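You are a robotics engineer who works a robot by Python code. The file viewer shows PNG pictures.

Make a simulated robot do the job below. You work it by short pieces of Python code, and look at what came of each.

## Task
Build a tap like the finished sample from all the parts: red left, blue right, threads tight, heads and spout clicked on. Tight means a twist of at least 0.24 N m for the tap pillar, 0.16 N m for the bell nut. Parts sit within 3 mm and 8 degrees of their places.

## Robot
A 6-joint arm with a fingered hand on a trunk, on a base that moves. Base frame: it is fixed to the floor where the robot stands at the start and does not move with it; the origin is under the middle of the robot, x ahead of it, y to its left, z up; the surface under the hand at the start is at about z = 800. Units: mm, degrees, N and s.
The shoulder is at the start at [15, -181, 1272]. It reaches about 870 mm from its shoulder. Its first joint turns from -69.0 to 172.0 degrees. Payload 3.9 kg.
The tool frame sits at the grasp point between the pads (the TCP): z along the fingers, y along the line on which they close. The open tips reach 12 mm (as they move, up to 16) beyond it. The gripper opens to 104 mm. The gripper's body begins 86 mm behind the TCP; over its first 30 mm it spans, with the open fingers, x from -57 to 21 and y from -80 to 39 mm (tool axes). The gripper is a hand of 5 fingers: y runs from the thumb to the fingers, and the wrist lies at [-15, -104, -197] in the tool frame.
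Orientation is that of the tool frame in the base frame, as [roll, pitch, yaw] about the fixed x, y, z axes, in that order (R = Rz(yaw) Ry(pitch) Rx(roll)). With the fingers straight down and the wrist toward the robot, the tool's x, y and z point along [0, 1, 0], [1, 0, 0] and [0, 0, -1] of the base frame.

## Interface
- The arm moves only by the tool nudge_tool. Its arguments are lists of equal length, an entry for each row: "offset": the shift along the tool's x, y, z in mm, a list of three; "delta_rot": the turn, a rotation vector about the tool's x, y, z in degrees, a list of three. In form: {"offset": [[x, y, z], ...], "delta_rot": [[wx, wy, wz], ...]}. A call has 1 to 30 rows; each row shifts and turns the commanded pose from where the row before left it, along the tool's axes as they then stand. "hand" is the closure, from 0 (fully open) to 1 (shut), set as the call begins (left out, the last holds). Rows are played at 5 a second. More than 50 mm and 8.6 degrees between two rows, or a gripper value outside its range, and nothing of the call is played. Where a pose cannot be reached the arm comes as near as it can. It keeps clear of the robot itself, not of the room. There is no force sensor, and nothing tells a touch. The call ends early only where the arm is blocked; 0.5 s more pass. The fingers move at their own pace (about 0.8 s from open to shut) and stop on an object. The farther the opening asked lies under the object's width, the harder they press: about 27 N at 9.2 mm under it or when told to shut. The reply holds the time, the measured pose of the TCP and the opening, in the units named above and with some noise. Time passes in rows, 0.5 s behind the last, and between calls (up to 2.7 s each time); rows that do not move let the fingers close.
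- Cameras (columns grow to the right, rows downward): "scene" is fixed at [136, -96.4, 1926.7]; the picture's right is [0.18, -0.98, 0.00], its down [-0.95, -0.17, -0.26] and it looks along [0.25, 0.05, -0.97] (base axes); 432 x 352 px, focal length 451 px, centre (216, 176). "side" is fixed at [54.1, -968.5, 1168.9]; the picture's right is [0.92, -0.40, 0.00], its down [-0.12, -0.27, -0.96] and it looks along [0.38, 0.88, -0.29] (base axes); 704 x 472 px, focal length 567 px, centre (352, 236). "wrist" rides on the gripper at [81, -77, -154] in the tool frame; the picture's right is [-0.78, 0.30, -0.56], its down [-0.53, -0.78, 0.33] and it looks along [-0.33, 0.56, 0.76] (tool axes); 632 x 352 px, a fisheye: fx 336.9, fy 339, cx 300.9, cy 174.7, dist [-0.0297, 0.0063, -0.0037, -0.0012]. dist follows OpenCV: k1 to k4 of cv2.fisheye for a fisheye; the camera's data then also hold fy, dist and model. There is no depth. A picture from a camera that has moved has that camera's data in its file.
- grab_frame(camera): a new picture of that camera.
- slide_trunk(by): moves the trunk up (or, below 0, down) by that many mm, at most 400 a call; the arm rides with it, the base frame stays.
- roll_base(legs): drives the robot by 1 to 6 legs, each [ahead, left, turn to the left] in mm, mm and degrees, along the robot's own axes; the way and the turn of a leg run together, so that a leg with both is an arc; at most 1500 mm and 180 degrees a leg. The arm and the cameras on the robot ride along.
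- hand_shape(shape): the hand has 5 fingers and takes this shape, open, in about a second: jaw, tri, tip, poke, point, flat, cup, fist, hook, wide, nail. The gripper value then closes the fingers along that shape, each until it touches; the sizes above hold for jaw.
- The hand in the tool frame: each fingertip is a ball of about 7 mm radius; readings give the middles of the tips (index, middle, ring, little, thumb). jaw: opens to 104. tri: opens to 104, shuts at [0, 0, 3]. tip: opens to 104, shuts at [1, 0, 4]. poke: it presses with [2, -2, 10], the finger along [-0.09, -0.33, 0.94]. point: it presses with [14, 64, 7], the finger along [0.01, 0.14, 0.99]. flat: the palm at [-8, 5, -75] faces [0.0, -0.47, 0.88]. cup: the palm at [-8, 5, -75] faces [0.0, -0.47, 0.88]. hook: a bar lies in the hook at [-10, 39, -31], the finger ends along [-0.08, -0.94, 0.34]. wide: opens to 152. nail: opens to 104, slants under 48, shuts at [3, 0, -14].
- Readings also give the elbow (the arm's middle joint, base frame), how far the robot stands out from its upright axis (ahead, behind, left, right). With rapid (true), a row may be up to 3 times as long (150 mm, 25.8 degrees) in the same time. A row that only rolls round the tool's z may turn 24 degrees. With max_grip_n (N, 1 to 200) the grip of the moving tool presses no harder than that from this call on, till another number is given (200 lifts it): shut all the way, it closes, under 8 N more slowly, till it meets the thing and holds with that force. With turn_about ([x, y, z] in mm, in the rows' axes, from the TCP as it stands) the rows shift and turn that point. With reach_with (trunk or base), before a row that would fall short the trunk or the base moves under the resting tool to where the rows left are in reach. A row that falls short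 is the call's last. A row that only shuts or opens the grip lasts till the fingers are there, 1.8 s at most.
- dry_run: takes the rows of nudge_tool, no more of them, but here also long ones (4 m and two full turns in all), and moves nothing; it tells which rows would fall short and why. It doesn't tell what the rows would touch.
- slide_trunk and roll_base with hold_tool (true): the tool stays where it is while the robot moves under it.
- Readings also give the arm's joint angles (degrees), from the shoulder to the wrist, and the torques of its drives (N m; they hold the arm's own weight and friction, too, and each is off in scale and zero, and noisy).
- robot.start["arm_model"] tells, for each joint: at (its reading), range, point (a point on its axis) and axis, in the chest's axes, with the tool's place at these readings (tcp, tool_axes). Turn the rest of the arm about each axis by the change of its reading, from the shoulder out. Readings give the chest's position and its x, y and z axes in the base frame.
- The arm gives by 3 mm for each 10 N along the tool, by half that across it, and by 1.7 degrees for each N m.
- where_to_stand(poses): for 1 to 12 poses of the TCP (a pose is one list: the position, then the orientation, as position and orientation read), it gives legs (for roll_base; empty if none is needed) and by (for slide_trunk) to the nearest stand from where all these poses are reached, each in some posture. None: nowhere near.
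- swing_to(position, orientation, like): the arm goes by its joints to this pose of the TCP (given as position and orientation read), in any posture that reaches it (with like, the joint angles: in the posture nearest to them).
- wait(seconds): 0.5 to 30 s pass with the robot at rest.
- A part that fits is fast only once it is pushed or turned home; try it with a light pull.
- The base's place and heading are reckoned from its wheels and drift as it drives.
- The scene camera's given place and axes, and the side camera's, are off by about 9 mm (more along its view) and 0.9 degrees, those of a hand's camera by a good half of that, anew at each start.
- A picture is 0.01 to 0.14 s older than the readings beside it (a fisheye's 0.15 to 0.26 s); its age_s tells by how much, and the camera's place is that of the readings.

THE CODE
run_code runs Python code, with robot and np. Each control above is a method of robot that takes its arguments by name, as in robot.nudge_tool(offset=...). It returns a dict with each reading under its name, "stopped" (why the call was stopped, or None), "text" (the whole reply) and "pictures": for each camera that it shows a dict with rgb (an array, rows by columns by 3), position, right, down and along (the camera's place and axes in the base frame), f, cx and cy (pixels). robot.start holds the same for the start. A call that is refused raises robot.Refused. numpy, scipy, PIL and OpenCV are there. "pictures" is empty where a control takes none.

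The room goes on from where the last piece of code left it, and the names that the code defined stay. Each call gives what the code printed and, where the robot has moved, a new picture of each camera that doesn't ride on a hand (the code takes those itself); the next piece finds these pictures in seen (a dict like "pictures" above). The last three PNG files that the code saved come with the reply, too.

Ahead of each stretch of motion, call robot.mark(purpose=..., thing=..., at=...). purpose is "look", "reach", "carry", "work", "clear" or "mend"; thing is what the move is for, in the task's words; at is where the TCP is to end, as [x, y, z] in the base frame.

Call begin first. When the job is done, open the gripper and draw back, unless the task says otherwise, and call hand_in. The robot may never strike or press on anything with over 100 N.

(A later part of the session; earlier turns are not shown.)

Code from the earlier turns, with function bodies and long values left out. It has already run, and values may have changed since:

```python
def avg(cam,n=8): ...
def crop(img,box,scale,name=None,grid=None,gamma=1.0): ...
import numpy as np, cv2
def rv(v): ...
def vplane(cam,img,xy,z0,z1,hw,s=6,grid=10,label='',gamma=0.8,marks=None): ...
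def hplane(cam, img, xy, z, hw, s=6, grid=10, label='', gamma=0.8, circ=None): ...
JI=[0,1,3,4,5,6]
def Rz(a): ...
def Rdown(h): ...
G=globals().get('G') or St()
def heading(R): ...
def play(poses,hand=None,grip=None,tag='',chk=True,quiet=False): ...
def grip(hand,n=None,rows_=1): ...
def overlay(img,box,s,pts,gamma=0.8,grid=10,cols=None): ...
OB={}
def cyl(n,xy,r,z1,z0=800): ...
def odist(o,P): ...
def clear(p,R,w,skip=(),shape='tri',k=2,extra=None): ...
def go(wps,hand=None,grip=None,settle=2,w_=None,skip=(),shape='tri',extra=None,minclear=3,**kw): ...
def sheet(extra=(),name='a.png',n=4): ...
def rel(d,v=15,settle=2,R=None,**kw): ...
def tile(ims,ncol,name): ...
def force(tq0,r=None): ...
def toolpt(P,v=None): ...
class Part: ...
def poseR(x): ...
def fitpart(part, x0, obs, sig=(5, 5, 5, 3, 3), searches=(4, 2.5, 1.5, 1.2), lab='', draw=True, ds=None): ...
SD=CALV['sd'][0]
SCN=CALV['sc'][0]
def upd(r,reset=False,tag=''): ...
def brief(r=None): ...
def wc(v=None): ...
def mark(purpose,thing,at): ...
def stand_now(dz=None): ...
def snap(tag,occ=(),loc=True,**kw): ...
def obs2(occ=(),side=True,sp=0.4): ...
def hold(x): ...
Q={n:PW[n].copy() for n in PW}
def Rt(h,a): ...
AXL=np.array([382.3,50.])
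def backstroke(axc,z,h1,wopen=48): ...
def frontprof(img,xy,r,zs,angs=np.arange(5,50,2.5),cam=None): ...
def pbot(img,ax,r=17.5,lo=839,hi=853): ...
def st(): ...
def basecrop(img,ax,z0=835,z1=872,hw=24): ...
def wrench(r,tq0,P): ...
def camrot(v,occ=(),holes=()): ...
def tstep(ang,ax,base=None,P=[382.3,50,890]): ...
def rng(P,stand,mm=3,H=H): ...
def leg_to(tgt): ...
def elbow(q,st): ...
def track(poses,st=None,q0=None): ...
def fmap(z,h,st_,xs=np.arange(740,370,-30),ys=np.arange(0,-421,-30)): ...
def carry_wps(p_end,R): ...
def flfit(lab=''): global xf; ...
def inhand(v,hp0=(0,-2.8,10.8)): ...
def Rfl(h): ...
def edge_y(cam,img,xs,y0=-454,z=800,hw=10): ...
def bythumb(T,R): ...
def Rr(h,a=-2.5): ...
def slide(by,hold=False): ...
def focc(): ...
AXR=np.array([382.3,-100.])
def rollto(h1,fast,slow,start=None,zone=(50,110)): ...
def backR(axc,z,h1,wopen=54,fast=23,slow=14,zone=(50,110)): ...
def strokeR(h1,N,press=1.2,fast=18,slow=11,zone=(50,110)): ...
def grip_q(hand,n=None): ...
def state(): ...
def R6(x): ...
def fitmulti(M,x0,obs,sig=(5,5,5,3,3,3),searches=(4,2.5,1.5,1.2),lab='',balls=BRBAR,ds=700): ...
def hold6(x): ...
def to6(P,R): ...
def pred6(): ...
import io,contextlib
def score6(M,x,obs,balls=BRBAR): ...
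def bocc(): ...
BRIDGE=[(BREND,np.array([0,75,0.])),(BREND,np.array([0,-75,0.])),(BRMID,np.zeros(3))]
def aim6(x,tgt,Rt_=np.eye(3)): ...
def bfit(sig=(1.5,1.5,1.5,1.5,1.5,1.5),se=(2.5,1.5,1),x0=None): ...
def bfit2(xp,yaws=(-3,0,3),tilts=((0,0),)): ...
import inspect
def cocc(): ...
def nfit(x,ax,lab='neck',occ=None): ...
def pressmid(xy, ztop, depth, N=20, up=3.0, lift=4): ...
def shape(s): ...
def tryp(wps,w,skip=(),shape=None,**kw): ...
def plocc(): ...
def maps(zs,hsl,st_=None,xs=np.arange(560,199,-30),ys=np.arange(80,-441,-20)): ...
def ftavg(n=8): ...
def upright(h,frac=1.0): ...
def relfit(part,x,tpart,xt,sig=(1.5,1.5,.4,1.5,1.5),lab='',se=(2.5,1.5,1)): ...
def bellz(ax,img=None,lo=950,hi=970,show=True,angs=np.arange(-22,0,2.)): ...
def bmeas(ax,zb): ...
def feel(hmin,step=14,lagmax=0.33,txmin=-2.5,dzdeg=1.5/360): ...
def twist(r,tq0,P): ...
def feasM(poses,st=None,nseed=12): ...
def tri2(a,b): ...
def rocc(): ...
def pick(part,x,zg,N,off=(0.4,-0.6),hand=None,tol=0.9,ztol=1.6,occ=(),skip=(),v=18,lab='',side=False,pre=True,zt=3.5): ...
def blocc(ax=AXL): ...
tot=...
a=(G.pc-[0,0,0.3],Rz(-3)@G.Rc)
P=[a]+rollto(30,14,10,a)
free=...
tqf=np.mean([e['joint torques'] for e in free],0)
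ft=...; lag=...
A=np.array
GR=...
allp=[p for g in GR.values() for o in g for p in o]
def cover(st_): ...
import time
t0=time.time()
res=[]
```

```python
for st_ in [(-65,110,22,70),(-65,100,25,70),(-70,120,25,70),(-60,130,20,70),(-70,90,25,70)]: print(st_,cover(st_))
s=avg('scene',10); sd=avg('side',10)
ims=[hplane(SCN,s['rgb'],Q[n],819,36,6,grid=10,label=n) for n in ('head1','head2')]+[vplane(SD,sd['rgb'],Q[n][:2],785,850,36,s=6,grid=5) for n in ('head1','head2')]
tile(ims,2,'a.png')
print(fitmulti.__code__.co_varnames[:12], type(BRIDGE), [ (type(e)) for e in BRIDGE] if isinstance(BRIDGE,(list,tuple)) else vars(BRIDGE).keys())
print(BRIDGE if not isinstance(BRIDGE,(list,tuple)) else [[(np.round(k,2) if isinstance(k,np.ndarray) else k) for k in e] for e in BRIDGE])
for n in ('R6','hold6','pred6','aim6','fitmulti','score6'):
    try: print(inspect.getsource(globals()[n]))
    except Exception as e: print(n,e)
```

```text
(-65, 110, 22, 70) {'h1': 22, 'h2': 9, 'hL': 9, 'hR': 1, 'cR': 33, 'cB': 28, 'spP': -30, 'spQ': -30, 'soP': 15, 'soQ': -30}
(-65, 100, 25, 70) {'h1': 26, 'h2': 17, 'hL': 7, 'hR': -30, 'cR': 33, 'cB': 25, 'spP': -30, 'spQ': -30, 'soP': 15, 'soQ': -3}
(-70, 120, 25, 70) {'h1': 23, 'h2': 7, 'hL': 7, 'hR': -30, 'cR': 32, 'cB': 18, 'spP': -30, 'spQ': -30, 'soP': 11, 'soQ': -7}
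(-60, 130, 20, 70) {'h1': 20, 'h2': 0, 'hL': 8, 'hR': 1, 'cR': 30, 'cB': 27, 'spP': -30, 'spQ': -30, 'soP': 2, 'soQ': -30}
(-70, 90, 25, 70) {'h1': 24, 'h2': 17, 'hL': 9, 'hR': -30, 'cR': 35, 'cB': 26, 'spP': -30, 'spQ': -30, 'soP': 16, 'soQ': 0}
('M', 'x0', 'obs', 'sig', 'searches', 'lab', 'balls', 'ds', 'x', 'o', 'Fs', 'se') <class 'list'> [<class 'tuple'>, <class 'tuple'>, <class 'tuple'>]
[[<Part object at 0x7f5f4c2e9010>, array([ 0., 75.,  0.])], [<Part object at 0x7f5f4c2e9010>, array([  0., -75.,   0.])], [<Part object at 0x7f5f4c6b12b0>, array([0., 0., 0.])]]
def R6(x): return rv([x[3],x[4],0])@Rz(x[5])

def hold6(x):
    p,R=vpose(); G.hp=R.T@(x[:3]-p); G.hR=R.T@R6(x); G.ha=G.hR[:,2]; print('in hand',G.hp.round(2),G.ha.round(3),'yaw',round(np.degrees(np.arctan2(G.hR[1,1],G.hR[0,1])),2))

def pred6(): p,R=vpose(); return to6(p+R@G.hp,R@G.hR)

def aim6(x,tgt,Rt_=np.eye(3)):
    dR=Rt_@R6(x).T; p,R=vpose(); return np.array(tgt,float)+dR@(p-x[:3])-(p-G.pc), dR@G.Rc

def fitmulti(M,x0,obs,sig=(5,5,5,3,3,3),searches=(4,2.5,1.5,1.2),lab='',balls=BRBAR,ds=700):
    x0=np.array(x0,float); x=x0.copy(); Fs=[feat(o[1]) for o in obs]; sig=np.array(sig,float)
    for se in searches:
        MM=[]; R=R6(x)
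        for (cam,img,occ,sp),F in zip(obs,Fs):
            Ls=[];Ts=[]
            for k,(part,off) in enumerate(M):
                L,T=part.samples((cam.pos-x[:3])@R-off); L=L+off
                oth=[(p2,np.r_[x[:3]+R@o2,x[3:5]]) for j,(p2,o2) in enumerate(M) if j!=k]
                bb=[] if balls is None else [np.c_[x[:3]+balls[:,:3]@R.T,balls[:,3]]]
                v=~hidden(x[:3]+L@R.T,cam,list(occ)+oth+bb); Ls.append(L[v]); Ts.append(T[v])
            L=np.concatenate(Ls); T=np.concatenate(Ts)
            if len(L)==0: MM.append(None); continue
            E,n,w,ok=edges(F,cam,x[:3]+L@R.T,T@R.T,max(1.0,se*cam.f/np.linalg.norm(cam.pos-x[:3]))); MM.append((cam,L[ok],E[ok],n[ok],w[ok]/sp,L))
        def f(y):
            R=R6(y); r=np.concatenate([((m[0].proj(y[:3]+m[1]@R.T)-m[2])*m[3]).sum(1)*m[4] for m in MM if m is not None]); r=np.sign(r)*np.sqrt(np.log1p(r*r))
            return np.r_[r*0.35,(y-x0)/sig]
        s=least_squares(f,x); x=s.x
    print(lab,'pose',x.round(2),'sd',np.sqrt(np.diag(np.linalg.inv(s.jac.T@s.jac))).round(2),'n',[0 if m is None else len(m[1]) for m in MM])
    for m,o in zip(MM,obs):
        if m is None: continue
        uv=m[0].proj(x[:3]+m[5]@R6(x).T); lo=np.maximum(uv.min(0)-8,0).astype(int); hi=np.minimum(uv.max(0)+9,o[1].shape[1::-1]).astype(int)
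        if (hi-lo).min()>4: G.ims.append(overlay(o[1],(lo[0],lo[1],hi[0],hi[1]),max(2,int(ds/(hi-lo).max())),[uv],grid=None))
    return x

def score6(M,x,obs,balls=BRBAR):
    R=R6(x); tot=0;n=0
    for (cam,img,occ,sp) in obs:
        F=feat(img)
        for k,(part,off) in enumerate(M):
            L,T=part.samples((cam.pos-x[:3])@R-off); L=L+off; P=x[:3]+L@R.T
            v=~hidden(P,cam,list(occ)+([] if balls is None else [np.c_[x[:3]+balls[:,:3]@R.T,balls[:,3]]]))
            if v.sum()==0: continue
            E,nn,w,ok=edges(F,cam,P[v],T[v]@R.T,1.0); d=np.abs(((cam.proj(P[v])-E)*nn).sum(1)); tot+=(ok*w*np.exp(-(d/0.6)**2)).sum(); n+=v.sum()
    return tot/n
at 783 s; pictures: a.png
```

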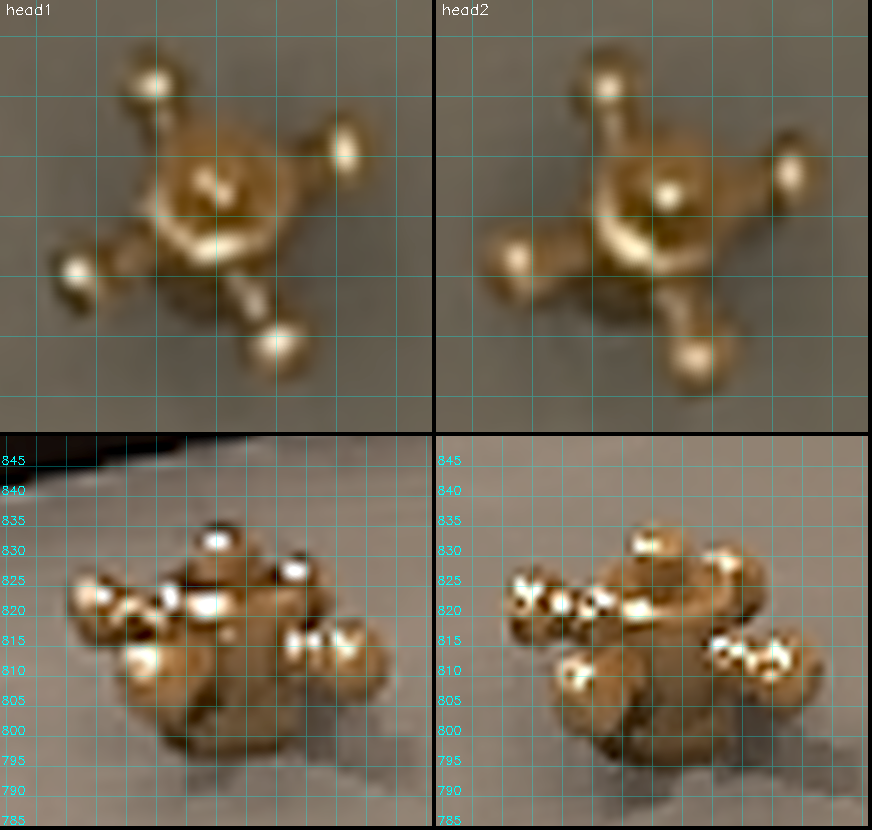

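```python
mark('clear','bell nut',[386,48,1012])
play([(G.pc,G.Rc),(G.pc+[0,0,2],Rz(3)@G.Rc)],hand=1-46/104,chk=False,quiet=True)
wps=[([384,49.2,985],Rdown(-64)),([388,48,1014],Rdown(-52)),([410,40,1016],Rdown(-42))]
go(wps,hand=1-46/104,skip=('bellL.i','brR','brR.n'),blend=12,settle=0,minclear=1)
mark('reach','head',[620.4,-141,822])
r=robot.roll_base(legs=[leg_to((-65,105,23))]); upd(r,True); brief(); print(r['stopped'])
shape('tip')
snap('newT',newT=True); print(stand_now())
crop(G.v['rgb'],(0,0,632,352),2,'b.png')
for h in (-20,70): print(h,clear([620.4,-141,822],Rdown(h),36,('head1','table'),'tip',3))
```

```text
clear [(5.2, 'ring.i'), (7.8, 'bridge.bar'), (9.1, 'brC.p')] 7
t 787.2 p [ 408.9   40.9 1017.2] h -42.3 z-ax [-0.0, 0.005, -1.0] w 47.5 | p-cmd [-1.1  0.9  1.2] rot [ 0.28  0.01 -0.27] | 
t 789.3 p [ 468.3  -50.1 1015.7] h -37.0 z-ax [-0.005, 0.006, -1.0] w 47.5 | p-cmd [0. 0. 0.] rot [0. 0. 0.] | 
None
t 790.2 p [ 467.4  -49.1 1015.7] h -37.0 z-ax [-0.005, 0.006, -1.0] w 99.8 | p-cmd [-0.9  1.   0. ] rot [0. 0. 0.] | 
locate d [ 0.14 -2.69  0.09 -0.01  0.    0.08] n 87 e 0.18 sd [0.9  1.07 1.02]
T 1.21 [ 4.7 -6.7 -0.6]
tool W [ 467.14  -52.5  1015.87] -cmd [-1.5  0.2  0.2]
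(np.float64(-61.00054729376683), np.float64(103.45931781314246), np.float64(22.60615553566559), 71.34020618556706)
-20 [(35.1, 'sampletap'), (78.4, 'bellR.i'), (86.0, 'cartB.i')]
70 [(69.2, 'sample'), (85.2, 'sampletap'), (103.1, 'spout')]
at 790 s; pictures: scene, side, b.png
```

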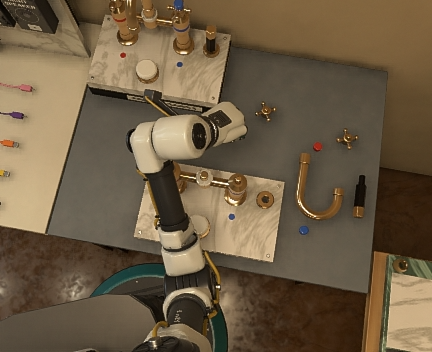

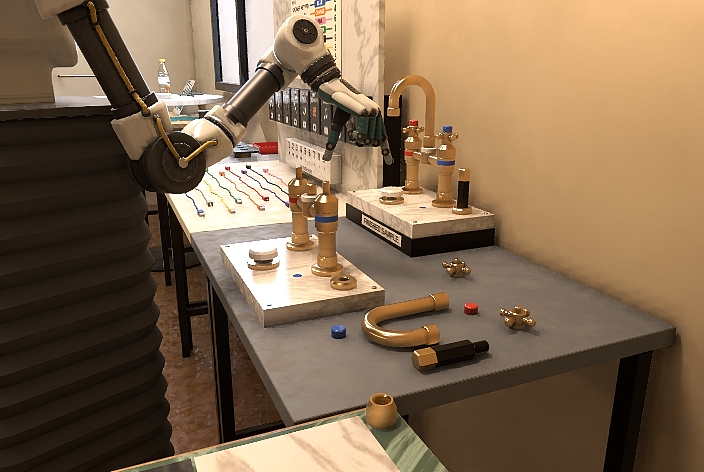

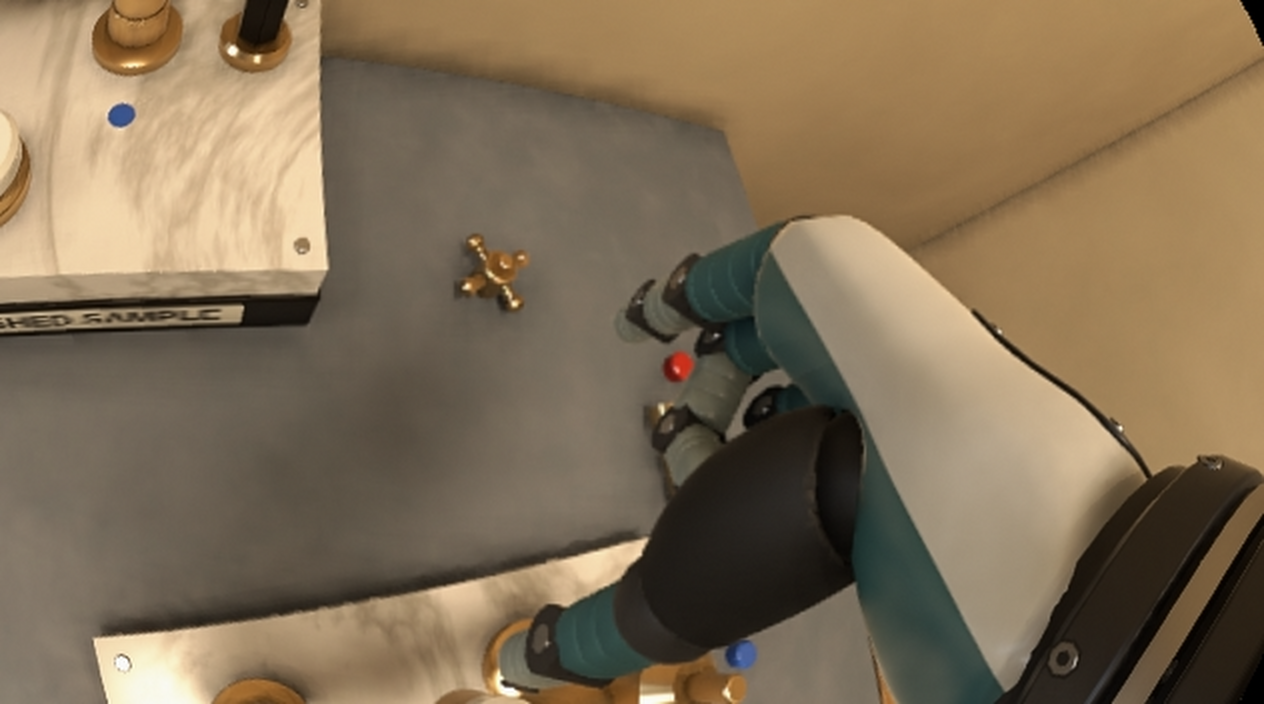

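```python
def armclear(poses,st=None,q0=None,names=None):
    st=st or stand_now(); t=track(poses,st,q0); out=[]
    for row in t:
        q=np.zeros(7); q[JI]=row[:6]; e,w=elbow(q,st); e=e[0]; w=w[0]
        ts=np.linspace(0,1,16); C=e+(w-e)*ts[:,None]; rad=np.interp(ts,[0,.15,.2,.45,.5,.8,.85,1],[75,72,58,55,36,36,48,50])
        d={n:(odist(OB[n],C)-rad).min() for n in (names or OB)}
        k=min(d,key=d.get); out.append((round(float(d[k])),k,e.tolist(),w.tolist()))
    return out
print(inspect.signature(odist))
wps=[([540,-95,975],Rdown(-28)),([605,-132,900],Rdown(-21)),([620.4,-141,862],Rdown(-20))]
P=tryp(wps,36,('head1',),shape='tip')
try:
    for o in armclear(P+[(A([620.4,-141,822.]),Rdown(-20))])[-4:]: print(o)
except Exception as e: print('err',e)
```

```text
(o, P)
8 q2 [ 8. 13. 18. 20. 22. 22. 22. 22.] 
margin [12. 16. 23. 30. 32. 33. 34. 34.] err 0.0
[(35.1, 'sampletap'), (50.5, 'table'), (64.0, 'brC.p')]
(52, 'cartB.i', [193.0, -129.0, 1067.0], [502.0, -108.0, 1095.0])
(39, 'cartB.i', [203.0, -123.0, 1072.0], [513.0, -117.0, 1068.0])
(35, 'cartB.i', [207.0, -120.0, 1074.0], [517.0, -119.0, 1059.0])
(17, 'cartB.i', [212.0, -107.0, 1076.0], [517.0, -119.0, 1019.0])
at 790 s; pictures: none, as the robot has not moved
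```

```python
go(wps,hand=1-36/104,shape='tip',skip=('head1',),settle=3)
snap('head1',loc=False)
def sphere(r,zc):
    a=np.radians(np.arange(-90,91,15)); pr=[(r*np.cos(t),zc+r*np.sin(t)) for t in a]
    return Part(pr,circ=[],sil=[(pr[i],pr[i+1]) for i in range(2,len(pr)-3)])
HUB=Part([(6.6,0),(11,0),(11.7,0.7),(11.7,25),(10.7,26),(5,26),(5,32.2),(4.2,33),(0,33),(0,20),(6.6,20)],circ=[(11.5,0.3),(11.3,25.6),(4.7,32.7)],sil=[((11.7,1),(11.7,24.5)),((5,26.5),(5,32))])
xh=fitpart(HUB,np.r_[620.4,-141,800,0,0],obs2((),False),sig=(5,5,.6,.2,.2),searches=(4,3,2,1.5,1),lab='head1'); sheet()
c=wc(); ims=[hplane(c,G.v['rgb'],xh[:2],z,36,8,grid=10,label=str(z)) for z in (819,826)]; tile(ims,2,'b.png'); crop(G.v['rgb'],(190,180,340,320),7,'c.png')
```

```text
clear [(35.1, 'sampletap'), (50.5, 'table'), (64.0, 'brC.p')] 8
t 793.1 p [ 620.5 -142.3  863.4] h -19.9 z-ax [0.001, -0.002, -1.0] w 33.6 | p-cmd [ 0.1 -1.3  1.4] rot [-0.13 -0.06  0.11] | 
tool W [ 620.1  -139.56  863.47] -cmd [-0.3  1.4  1.5]
head1 pose [ 619.47 -141.34  800.02    0.01    0.01] sd [0.25 0.41 0.59 0.2  0.2 ] n [85]
at 793 s; pictures: scene, side, a.png, b.png, c.png
```

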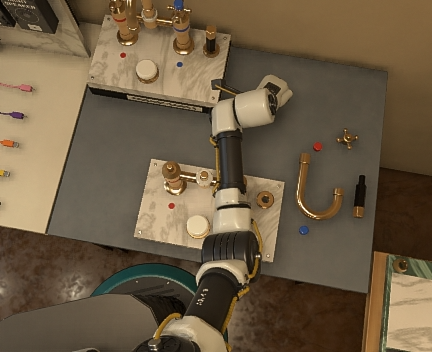

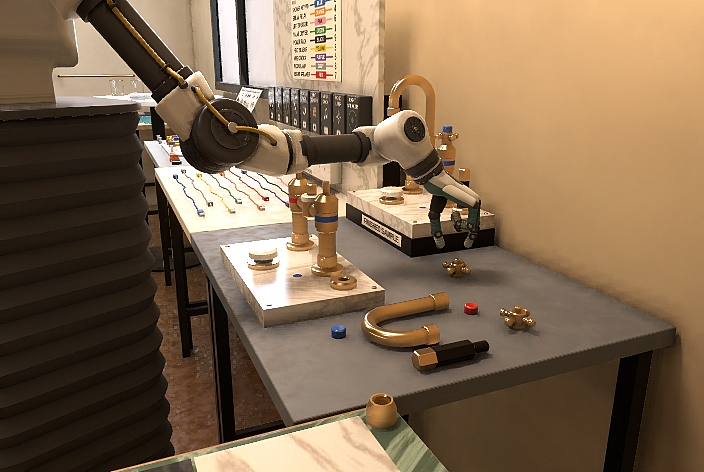

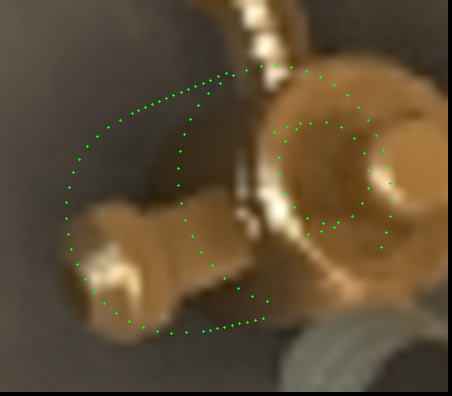

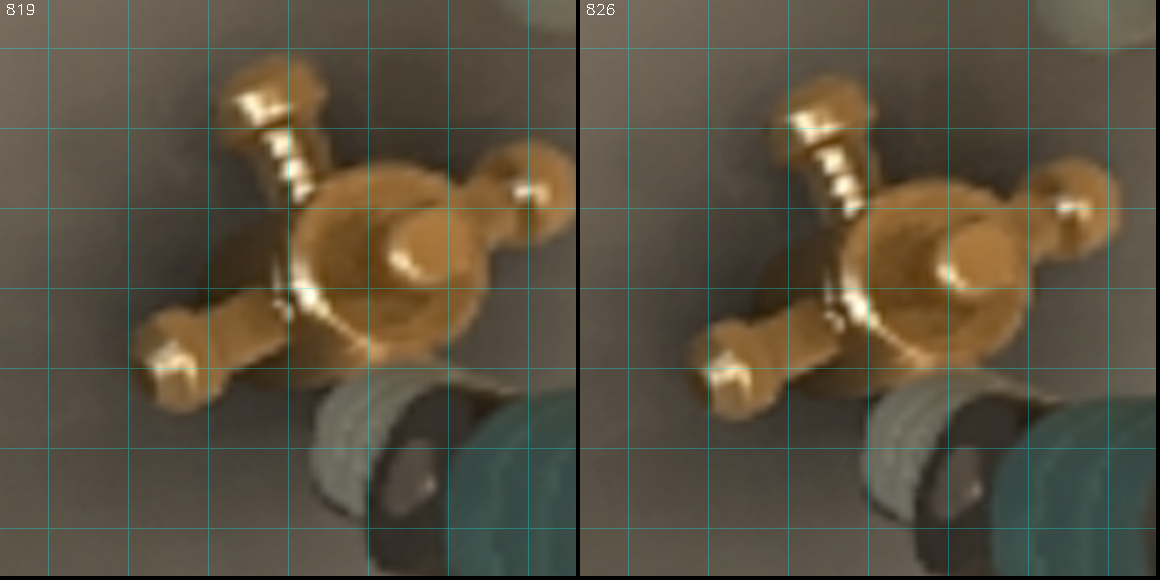

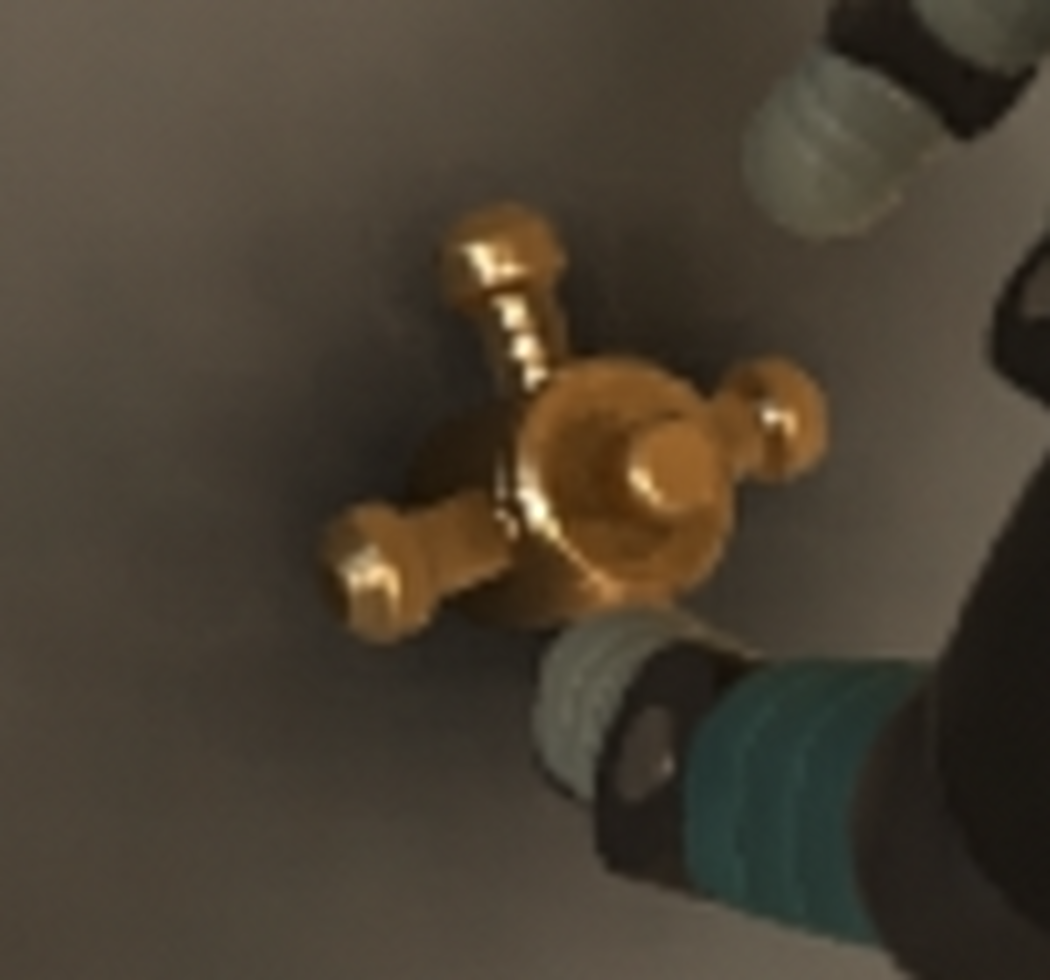

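```python
HUB=Part([(6.6,0),(11.2,0),(11.9,0.7),(11.9,24),(10,26),(5,26),(5,32.2),(4.2,33),(0,33),(0,20),(6.6,20)],circ=[(11.7,0.3),(11.9,24),(4.8,32.5)],sil=[((11.9,1),(11.9,23.5)),((5,26.5),(5,32))])
def armballs(x,yaw):
    R=poseR(x); L=[]
    for k in range(4):
        a=np.radians(yaw+90*k); u=np.array([np.cos(a),np.sin(a),0])
        for r_,rr in ((13,4.6),(16,4.6),(19,4.8),(22,6.6),(25,6.6)): L.append(np.r_[x[:3]+R@(u*r_+[0,0,19]),rr])
    return np.array(L)
xh=np.r_[621.5,-149.7,800,0,0]
for k in range(2):
    G.ims=[]; xh=fitpart(HUB,xh,obs2([armballs(xh,25)],False),sig=(4,4,.6,.2,.2),searches=(2.5,1.5,1),lab='head1')
def armview(x,yaw,v=None,s=8):
    v=v or G.v; c=wc(v); B=armballs(x,yaw)[4::5,:3]; B=x[:3]+(B-x[:3]-poseR(x)[:,2]*19)*24/25+poseR(x)[:,2]*19
    uv=c.proj(B); c0=c.proj((x[:3]+poseR(x)[:,2]*19)[None])[0]; a=np.linspace(0,2*np.pi,24)
    pts=[u+np.c_[np.cos(a),np.sin(a)]*6.2*c.f/np.linalg.norm(b-c.pos) for u,b in zip(uv,B)]
    lo=(c0-70).astype(int); lo=np.maximum(lo,0); return overlay(v['rgb'],(lo[0],lo[1],min(lo[0]+140,632),min(lo[1]+140,352)),4,pts,grid=None)
sheet([armview(xh,25)]); print(toolpt(xh[:3]))
```

```text
head1 pose [ 621.84 -150.76  800.05    0.01    0.01] sd [0.25 0.39 0.59 0.2  0.2 ] n [78]
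head1 pose [ 621.81 -150.78  800.1     0.01    0.02] sd [0.25 0.39 0.59 0.2  0.2 ] n [79]
[-9.98  5.48 63.37]
at 793 s; pictures: a.png
```

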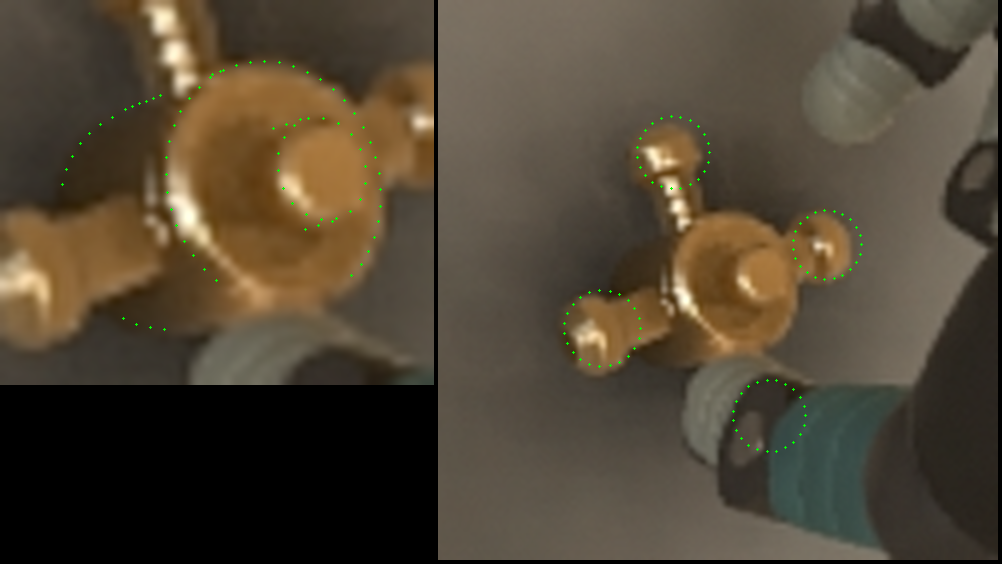

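```python
def armballs(x,yaw):
    R=poseR(x); L=[]
    for k in range(4):
        a=np.radians(yaw+90*k); u=np.array([np.cos(a),np.sin(a),0])
        for r_,rr in ((13,4.6),(16,4.6),(19,4.8),(22,6.6),(25,6.6)): L.append(np.r_[x[:3]+R@(u*r_+[0,0,18]),rr])
    return np.array(L)
def armview(x,yaw,v=None):
    v=v or G.v; c=wc(v); R=poseR(x); B=np.array([x[:3]+R@[24*np.cos(a),24*np.sin(a),18] for a in np.radians(yaw+90*np.arange(4))])
    uv=c.proj(B); c0=c.proj((x[:3]+R[:,2]*18)[None])[0]; a=np.linspace(0,2*np.pi,24)
    pts=[u+np.c_[np.cos(a),np.sin(a)]*6.0*c.f/np.linalg.norm(b-c.pos) for u,b in zip(uv,B)]
    lo=np.maximum((c0-80).astype(int),0); return overlay(v['rgb'],(lo[0],lo[1],min(lo[0]+160,632),min(lo[1]+160,352)),3,pts,grid=None)
HUB=Part([(6.6,0),(11,0),(11.7,0.7),(11.7,24),(10,26),(5,26),(5,32.2),(4.2,33),(0,33),(0,20),(6.6,20)],circ=[(11.5,0.3),(11.7,24),(4.8,32.5)],sil=[((11.7,1),(11.7,23.5)),((5,26.5),(5,32))])
d=toolpt(xh[:3]+[0,0,18])-[0.2,-0.8,3.5]; w=G.Rc@d; Rg=Rdown(-19)
go([(G.pc+w*[1,1,0.3],Rg),(G.pc+w,Rg)],hand=1-34/104,skip=('head1','table'),v=16,blend=6,settle=2,shape='tip',minclear=0)
def hpick(xh,yaw,N,lab):
    for k in range(3):
        snap(lab,loc=False); xh=fitpart(HUB,xh,obs2([armballs(xh,yaw)],False),sig=(3,3,.6,.2,.2),searches=(3,2,1.5,1),lab=lab,draw=k==0); d=toolpt(xh[:3]+[0,0,18])-[0.2,-0.8,3.5]; print('off',d.round(1))
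        if (abs(d[0])<0.9 and abs(d[1])<2 and abs(d[2])<2) or k==2: break
        rel(G.Rc@(d*.8),settle=2)
    grip(1.0,N); print(G.r['fingertips'][::4])
    snap(lab,loc=False); xh=fitpart(HUB,xh,obs2([armballs(xh,yaw)],False),sig=(2,2,.8,2,2),searches=(3,2,1.5,1),lab=lab); hold(xh); return xh
xh=hpick(xh,26,14,'head1'); sheet([armview(xh,26)])
```

```text
clear [(35.5, 'sampletap'), (81.9, 'bellR.i'), (90.1, 'cartB.i')] 5
t 794.6 p [ 627.8 -153.6  831.3] h -19.2 z-ax [0.018, -0.001, -1.0] w 33.6 | p-cmd [ 4.9 -0.9 11.1] rot [-0.04 -1.04 -0.2 ] | 
tool W [ 628.99 -153.02  829.56] -cmd [ 6.2 -0.3  9.4]
head1 pose [ 622.61 -149.28  800.09    0.04    0.  ] sd [0.27 0.38 0.57 0.2  0.2 ] n [77]
off [ 1.2 -6.6  7.9]
time_s: 796.3
position: [624.3, -156.8, 844.2]
orientation: [178.9, -0.4, 69.7]
width: 33.7
shape: tip
fingertips: [[0.0, 24.3, 3.7], [-9.6, -3.3, -47.0], [-25.5, -6.6, -54.5], [-35.3, -8.0, -62.0], [0.1, -24.5, 3.1]]
joint angles: [26.1, 22.4, 0.0, 55.3, -2.4, -51.1, 38.3]
joint torques: [15.99, 7.55, -0.13, 7.9, -1.19, 0.58, 0.17]
elbow: [207.8, -112.3, 1079.3]
joints allow a turn about the tool's z of: [50.0, -60.0]
trunk travel left (down, up): [-444.0, 13.0]
robot x, y, heading: [-63.4, 111.5, 21.4]
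stands out: [586.0, 312.0, 295.0, 563.0]
chest position: [-89.0, 96.5, 1340.9]
chest axes: [[0.9308, 0.3654, -0.0018], [-0.3654, 0.9308, 0.0033], [0.0029, -0.0024, 1.0]]
stopped in row 3: the arm was blocked; the commanded pose is now the measured one
Traceback (most recent call last):
  File "code299", line 22, in <module>
    xh=hpick(xh,26,14,'head1'); sheet([armview(xh,26)])
  File "code299", line 19, in hpick
    rel(G.Rc@(d*.8),settle=2)
    ~~~^^^^^^^^^^^^^^^^^^^^^^
RuntimeError: stopped: stopped in row 3: the arm was blocked; the commanded pose is now the measured one
at 796 s; pictures: scene, side
```

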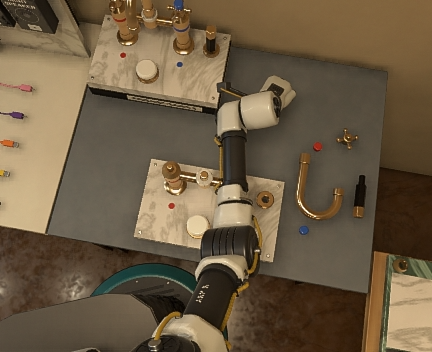

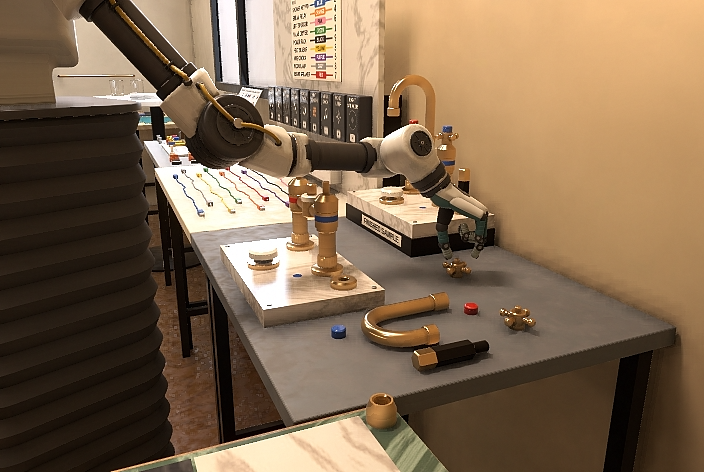

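```python
for e in G.log[-4:]: print(e['time_s'],e['position'],e['joint torques'],e['fingertips'][::4],e['stopped'])
print(G.p,G.pc,G.r['time_s'])
e=[e for e in G.log if abs(e['time_s']-794.6)<0.06][0]; e0=[e for e in G.log if abs(e['time_s']-793.1)<0.06][0]
print('dtq',np.round(np.array(e['joint torques'])-e0['joint torques'],2),'as tool force',force(np.array(e0['joint torques']),e).round(1))
sd_then=G.sd['rgb']; sd=avg('side',8)
tile([crop(sd_then,(270,120,370,220),6),crop(sd['rgb'],(270,120,370,220),6)],2,'a.png')
tile([crop(sd_then,(420,210,500,290),7),crop(G.v['rgb'],(200,170,360,330),3.5)],2,'b.png')
```

```text
790.2 [461.9, -54.8, 1016.3] [13.14, 2.67, -0.15, 6.94, -1.09, 0.49, 0.14] [[1.1, 54.9, 3.2], [-0.3, -59.3, 2.4]] None
793.1 [612.8, -148.6, 864.0] [16.49, 8.53, 0.03, 8.21, -1.13, 0.45, 0.11] [[-0.3, 24.8, 4.7], [0.1, -25.8, 2.6]] None
794.6 [619.8, -160.0, 831.9] [-0.75, -1.43, 0.1, 0.69, -0.69, 0.66, 0.11] [[0.0, 24.3, 3.7], [0.1, -24.5, 3.1]] None
796.3 [624.3, -156.8, 844.2] [15.99, 7.55, -0.13, 7.9, -1.19, 0.58, 0.17] [[0.0, 24.3, 3.7], [0.1, -24.5, 3.1]] stopped in row 3: the arm was blocked; the commanded pose is now the measured one
[ 632.19 -150.31  843.57] [ 632.19 -150.31  843.57] 796.3
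dtq [-17.24  -9.96   0.07  -7.52   0.44   0.21   0.  ] as tool force [-20.1   7.6  34.2]
at 796 s; pictures: a.png, b.png
```

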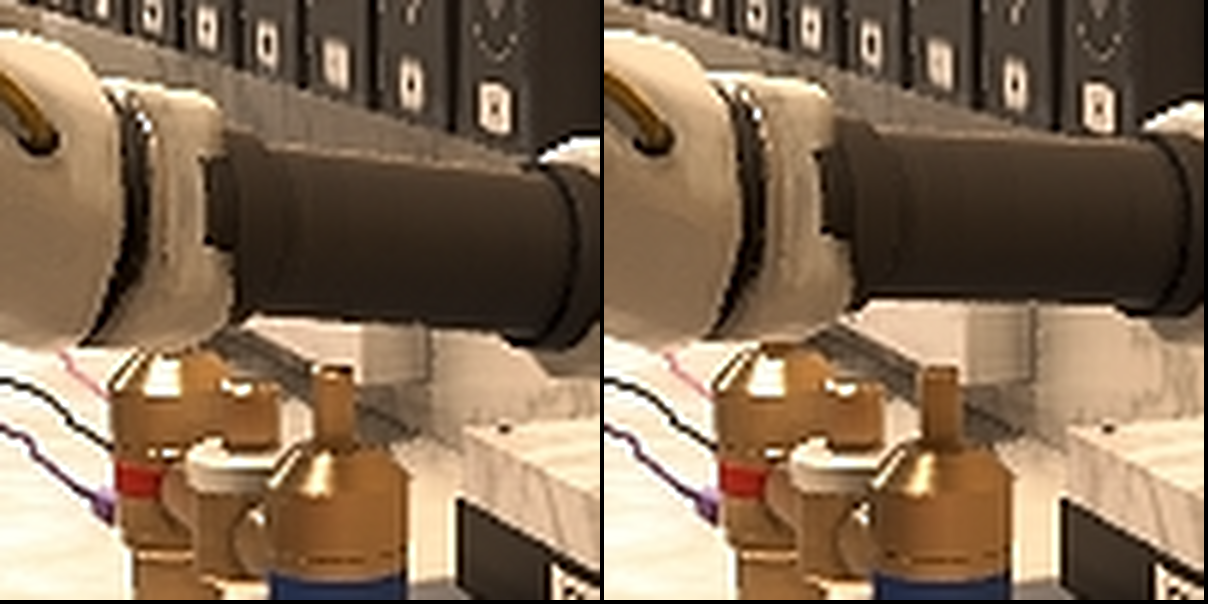

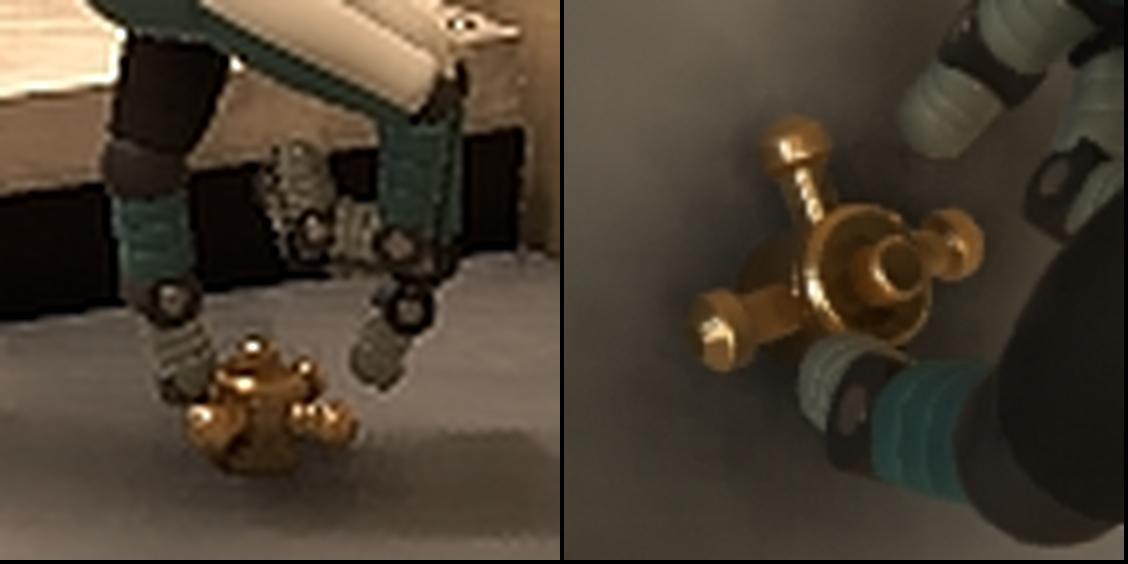

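```python
def armclear(poses,st=None,q0=None,names=None):
    st=st or stand_now(); t=track(poses,st,q0); out=[]
    for row in t:
        q=np.zeros(7); q[JI]=row[:6]; e,w=elbow(q,st); e=e[0]; w=w[0]
        ts=np.linspace(0,1,24); C=e+(w-e)*ts[:,None]; rad=np.interp(ts,[0,.2,.3,1],[85,80,66,64])
        d={n:(odist(OB[n],C)-rad).min() for n in (names or OB)}
        k=min(d,key=d.get); out.append((round(float(d[k])),k,round(row[7])))
    return out
q=np.array(e['joint angles']); print('at contact',elbow(q,stand_now()),armclear([(A([627.8,-153.6,831.3]),Rdown(-19))]))
wps=[([626,-150,868],Rdown(-10)),([622,-151,872],Rdown(35)),([622,-151,862],Rdown(71)),([622,-150.5,821.5],Rdown(71))]
P=tryp(wps,34,('head1','table'),shape='tip'); print(armclear(P))
s=avg('scene',6); tile([hplane(SCN,s['rgb'],Q['head1'],819,36,6,grid=10),vplane(SD,sd['rgb'],AXR,900,1010,36,s=4,grid=10)],2,'a.png')
```

```text
at contact (array([[ 219., -117., 1082.]]), array([[ 523., -138., 1027.]])) [(1, 'cartB.i', 24)]
15 q2 [22. 24. 26. 28. 30. 31. 33. 34. 34. 34. 33. 33. 33. 32. 32.] 
margin [28. 33. 36. 36. 36. 35. 33. 29. 24. 16. -2.  1.  1.  1.  1.] err 42.7
[(37.3, 'sampletap'), (79.0, 'sample'), (96.0, 'bellR.i')]
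[(9, 'cartB.i', 28), (20, 'cartB.i', 33), (30, 'cartB.i', 36), (38, 'cartB.i', 36), (47, 'cartB.i', 36), (56, 'cartB.i', 35), (63, 'cartB.i', 33), (71, 'cartB.i', 29), (78, 'cartB.i', 24), (85, 'cartB.i', 16), (101, 'cartB.i', -2), (97, 'cartB.i', 1), (97, 'cartB.i', 1), (79, 'cartB.i', 1), (73, 'cartB.i', 1)]
at 796 s; pictures: a.png
```

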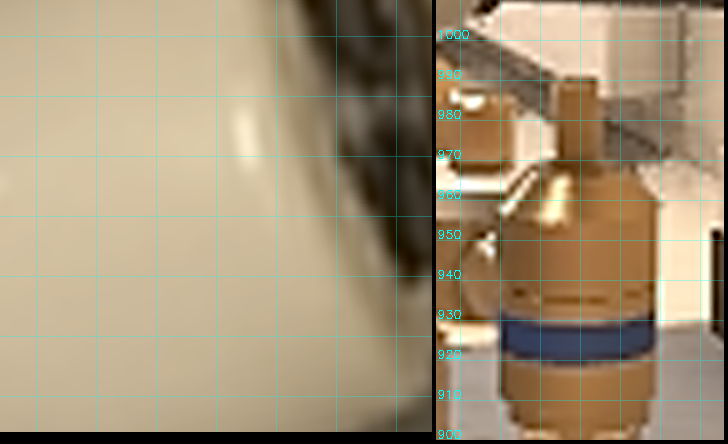

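```python
def armclear0(poses,st):
    m,q=feasM(poses,st); return armclear(poses,st,q[0])
for st_ in [(-30,0,10,70),(-20,0,14,70),(-20,-20,12,70),(-10,0,12,70)]:
    print(st_,cover(st_)); print('   h1 -20',armclear0([(A([620.4,-141,821.5]),Rdown(-20))],st_),'h1 70',armclear0([(A([620.4,-141,821.5]),Rdown(70))],st_))
wps=[([628,-160,872],Rdown(-20)),([605,-270,880],Rdown(-24)),([586,-368,872],Rdown(-27)),([586,-369.5,860],Rdown(-27))]
P=tryp(wps,34,('head1','head2','table'),shape='tip'); print(armclear(P+[(A([586,-369.5,821.5]),Rdown(-27))]))
```

```text
(-30, 0, 10, 70) {'h1': 11, 'h2': 28, 'hL': -30, 'hR': 6, 'cR': 34, 'cB': 28, 'spP': 19, 'spQ': 16, 'soP': 21, 'soQ': 18}
   h1 -20 [(-4, 'cartB.i', 11)] h1 70 [(127, 'cartB.i', -64)]
(-20, 0, 14, 70) {'h1': 13, 'h2': 34, 'hL': -30, 'hR': 5, 'cR': 38, 'cB': 18, 'spP': 21, 'spQ': 3, 'soP': 27, 'soQ': 13}
   h1 -20 [(-12, 'cartB.i', 13)] h1 70 [(128, 'cartB.i', -67)]
(-20, -20, 12, 70) {'h1': 10, 'h2': 30, 'hL': -30, 'hR': 1, 'cR': 34, 'cB': 27, 'spP': 25, 'spQ': 12, 'soP': 23, 'soQ': 16}
   h1 -20 [(-8, 'cartB.i', 10)] h1 70 [(132, 'cartB.i', -66)]
(-10, 0, 12, 70) {'h1': 11, 'h2': 32, 'hL': -30, 'hR': 5, 'cR': 36, 'cB': 21, 'spP': 23, 'spQ': 7, 'soP': 25, 'soQ': 15}
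   h1 -20 [(-13, 'cartB.i', 11)] h1 70 [(128, 'cartB.i', -68)]
8 q2 [23. 26. 30. 35. 39. 43. 45. 44.] 
margin [29. 34. 36. 36. 35. 31. 27. 24.] err 0.0
[(36.8, 'sampletap'), (54.8, 'capR'), (64.3, 'spout')]
[(12, 'cartB.i', 29), (30, 'cartB.i', 34), (52, 'cartB.i', 36), (79, 'cartB.i', 36), (107, 'cartB.i', 35), (133, 'bellR.i', 31), (149, 'bellR.i', 27), (144, 'bellR.i', 24), (120, 'bellR.i', 10)]
at 796 s; pictures: none, as the robot has not moved
```

```python
ps=[(A([620.4,-141,z]),Rdown(68)) for z in (821.5,865)]+[(A([382.3,50,z]),Rdown(45)) for z in (988,1030)]+[(A([552.6,-289.3,811]),Rdown(0))]
res=[]
for bx in (-60,-45,-30,-15):
  for by in (0,30,60,90):
    for bh in (25,30,35,40):
        m,q=feasM(ps,(bx,by,bh,71),nseed=4); res.append((round(m.min()),bx,by,bh,m.round(0).tolist()))
res.sort(reverse=True)
for r_ in res[:12]: print(r_)
```

```text
(5, -60, 30, 35, [8.0, 26.0, 9.0, 5.0, 20.0])
(5, -60, 0, 40, [22.0, 26.0, 9.0, 5.0, 18.0])
(5, -60, 0, 35, [13.0, 29.0, 5.0, 6.0, 25.0])
(3, -45, 30, 35, [21.0, 30.0, 7.0, 3.0, 19.0])
(3, -45, 0, 40, [30.0, 25.0, 7.0, 3.0, 18.0])
(2, -45, 60, 30, [2.0, 24.0, 8.0, 3.0, 22.0])
(2, -45, 30, 30, [11.0, 27.0, 2.0, 3.0, 26.0])
(1, -30, 60, 30, [18.0, 32.0, 6.0, 1.0, 21.0])
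(1, -30, 30, 35, [29.0, 28.0, 5.0, 1.0, 18.0])
(1, -30, 0, 40, [29.0, 23.0, 5.0, 1.0, 17.0])
(1, -45, 0, 35, [24.0, 33.0, 1.0, 2.0, 24.0])
(1, -60, 30, 40, [18.0, 24.0, 6.0, 1.0, 13.0])
at 796 s; pictures: none, as the robot has not moved
```

```python
mark('reach','head',[584,-360,822])
wps=[([630,-158,872],Rdown(-20)),([605,-270,880],Rdown(-24)),([586,-366,870],Rdown(-27)),([586,-368.5,860],Rdown(-27))]
go(wps,hand=1-34/104,shape='tip',skip=('head1','head2'),settle=3)
snap('head2',loc=False)
c=wc(); tile([hplane(c,G.v['rgb'],[586,-369.5],z,36,8,grid=10,label=str(z)) for z in (818,825)],2,'b.png')
def hfind(xy,yaw,rad=(0,4,8),lab='head'):
    best=None
    for dx,dy in [(0,0)]+[(r_*np.cos(a),r_*np.sin(a)) for r_ in rad[1:] for a in np.arange(0,6.28,1.047)]:
        x0=np.r_[xy[0]+dx,xy[1]+dy,800,0,0]
        with contextlib.redirect_stdout(io.StringIO()):
            ob=obs2([armballs(x0,yaw)],False); x=fitpart(HUB,x0,ob,sig=(4,4,.6,.2,.2),searches=(3,2,1.5),draw=False)
        sc=score6([(HUB,np.zeros(3))],np.r_[x,0],obs2([armballs(x,yaw)],False),balls=None)
        if best is None or sc>best[0]: best=(sc,x)
    x=best[1]; print('score',round(best[0],2)); return fitpart(HUB,x,obs2([armballs(x,yaw)],False),sig=(4,4,.6,.2,.2),searches=(1.5,1),lab=lab)
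xh=hfind([586,-369.5],18); sheet([armview(xh,18)]); print(toolpt(xh[:3]))
```

```text
clear [(34.1, 'table'), (36.5, 'sampletap'), (53.7, 'capR')] 8
t 798.5 p [ 587.  -367.9  859.5] h -27.0 z-ax [-0.003, 0.002, -1.0] w 33.3 | p-cmd [ 1.   0.6 -0.5] rot [0.09 0.18 0.01] | 
tool W [ 587.29 -368.25  859.36] -cmd [ 1.3  0.3 -0.6]
score 0.59
head pose [ 583.25 -369.7   800.05    0.04    0.05] sd [0.2  0.37 0.58 0.2  0.19] n [84]
[-2.97 -2.65 59.33]
at 799 s; pictures: scene, side, b.png, a.png
```

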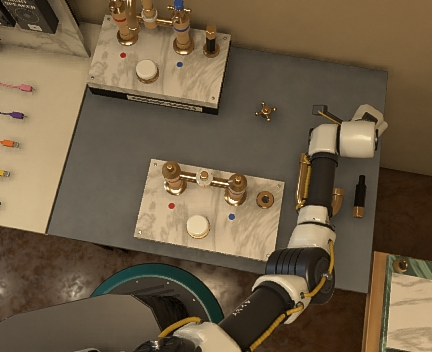

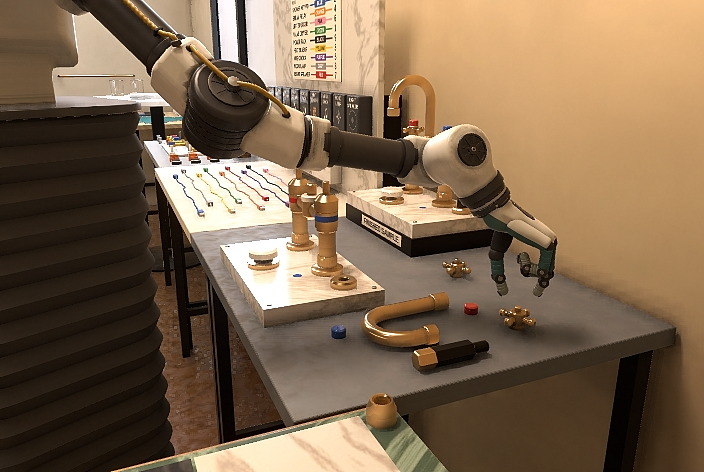

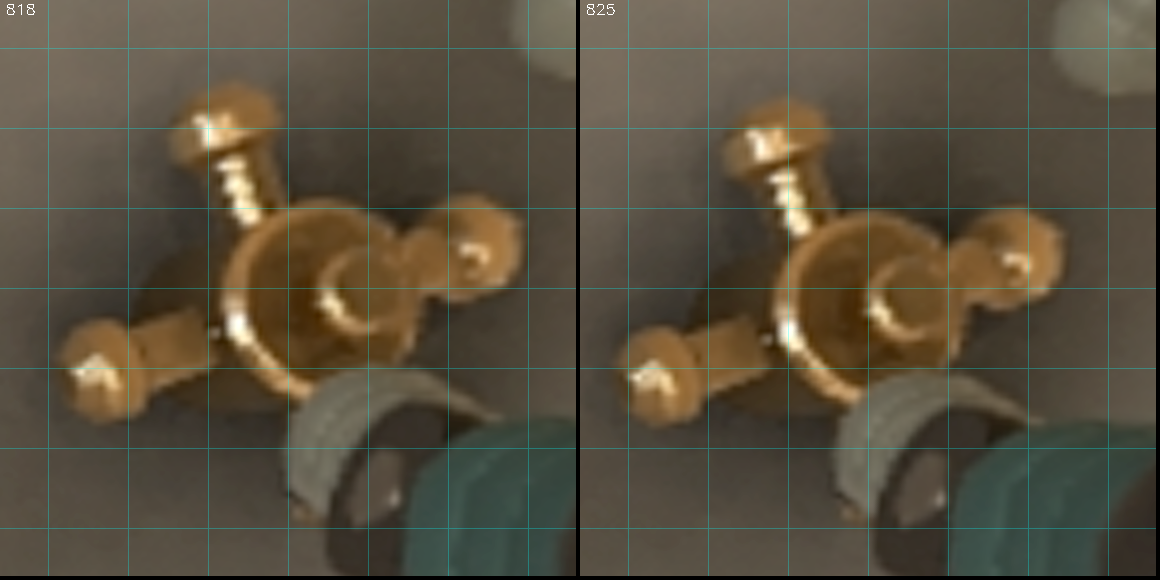

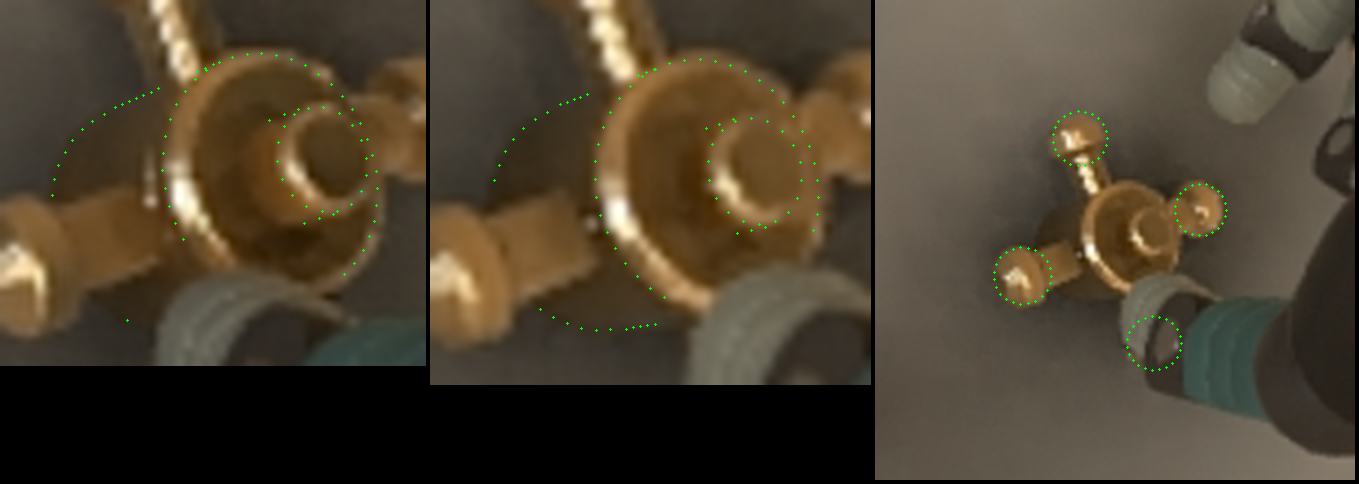

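```python
def guard(tq0,lim=4.5):
    d=(np.array(G.r['joint torques'])-tq0)[[0,1,3]]
    if np.abs(d).max()>lim: raise RuntimeError('unexpected load %s'%d.round(1))
def hpick(xh,yaw,N,lab,h):
    tq0=np.array(G.r['joint torques']); tg=np.array([0.2,-0.8,3.5])
    w=G.Rc@(toolpt(xh[:3]+[0,0,18])-tg); Rg=Rdown(h)
    ac=armclear([(G.pc+w,Rg)]); print('arm',ac); assert ac[0][0]>10
    go([(G.pc+w*[1,1,0.3],Rg),(G.pc+w,Rg)],hand=1-34/104,skip=(lab,'table'),v=16,blend=6,settle=2,shape='tip',minclear=0)
    for k in range(3):
        guard(tq0)
        snap(lab,loc=False); xh=fitpart(HUB,xh,obs2([armballs(xh,yaw)],False),sig=(3,3,.6,.2,.2),searches=(3,2,1.5,1),lab=lab,draw=k==0); d=toolpt(xh[:3]+[0,0,18])-tg; print('off',d.round(1))
        if (abs(d[0])<0.9 and abs(d[1])<2 and abs(d[2])<2) or k==2: break
        rel(G.Rc@(d*.8),settle=2)
    grip(1.0,N); print(G.r['fingertips'][::4])
    snap(lab,loc=False); xh=fitpart(HUB,xh,obs2([armballs(xh,yaw)],False),sig=(2,2,.8,2,2),searches=(3,2,1.5,1),lab=lab); hold(xh); return xh
xh=hpick(xh,19,14,'head2',-26); sheet([armview(xh,19)])
```

```text
arm [(124, 'bellR.i', 12)]
clear [(51.6, 'capR'), (66.4, 'spray'), (81.9, 'spout')] 5
t 801.0 p [ 582.5 -370.6  823.4] h -26.1 z-ax [0.007, 0.002, -1.0] w 33.3 | p-cmd [-0.3 -0.1  1.2] rot [ 0.14 -0.4  -0.09] | 
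tool W [ 583.   -369.55  821.88] -cmd [ 0.2  0.9 -0.3]
head2 pose [ 583.36 -368.54  800.09    0.06    0.05] sd [0.22 0.41 0.56 0.2  0.2 ] n [98]
off [0.8 0.7 0.3]
t 802.5 p [ 582.3 -370.7  823.1] h -26.1 z-ax [0.005, 0.002, -1.0] w 18.4 | p-cmd [-0.5 -0.2  0.9] rot [ 0.09 -0.27 -0.09] | 
[[-0.2, 16.3, 4.2], [0.8, -17.3, 3.2]]
tool W [ 582.82 -369.67  821.58] -cmd [ 0.   0.8 -0.6]
head2 pose [ 582.88 -368.59  800.     -0.31    0.63] sd [0.53 0.66 0.72 0.94 1.01] n [77]
in hand [ 0.92 -0.48 21.58] [ 0.01  0.01 -1.  ]
at 803 s; pictures: scene, side, a.png
```

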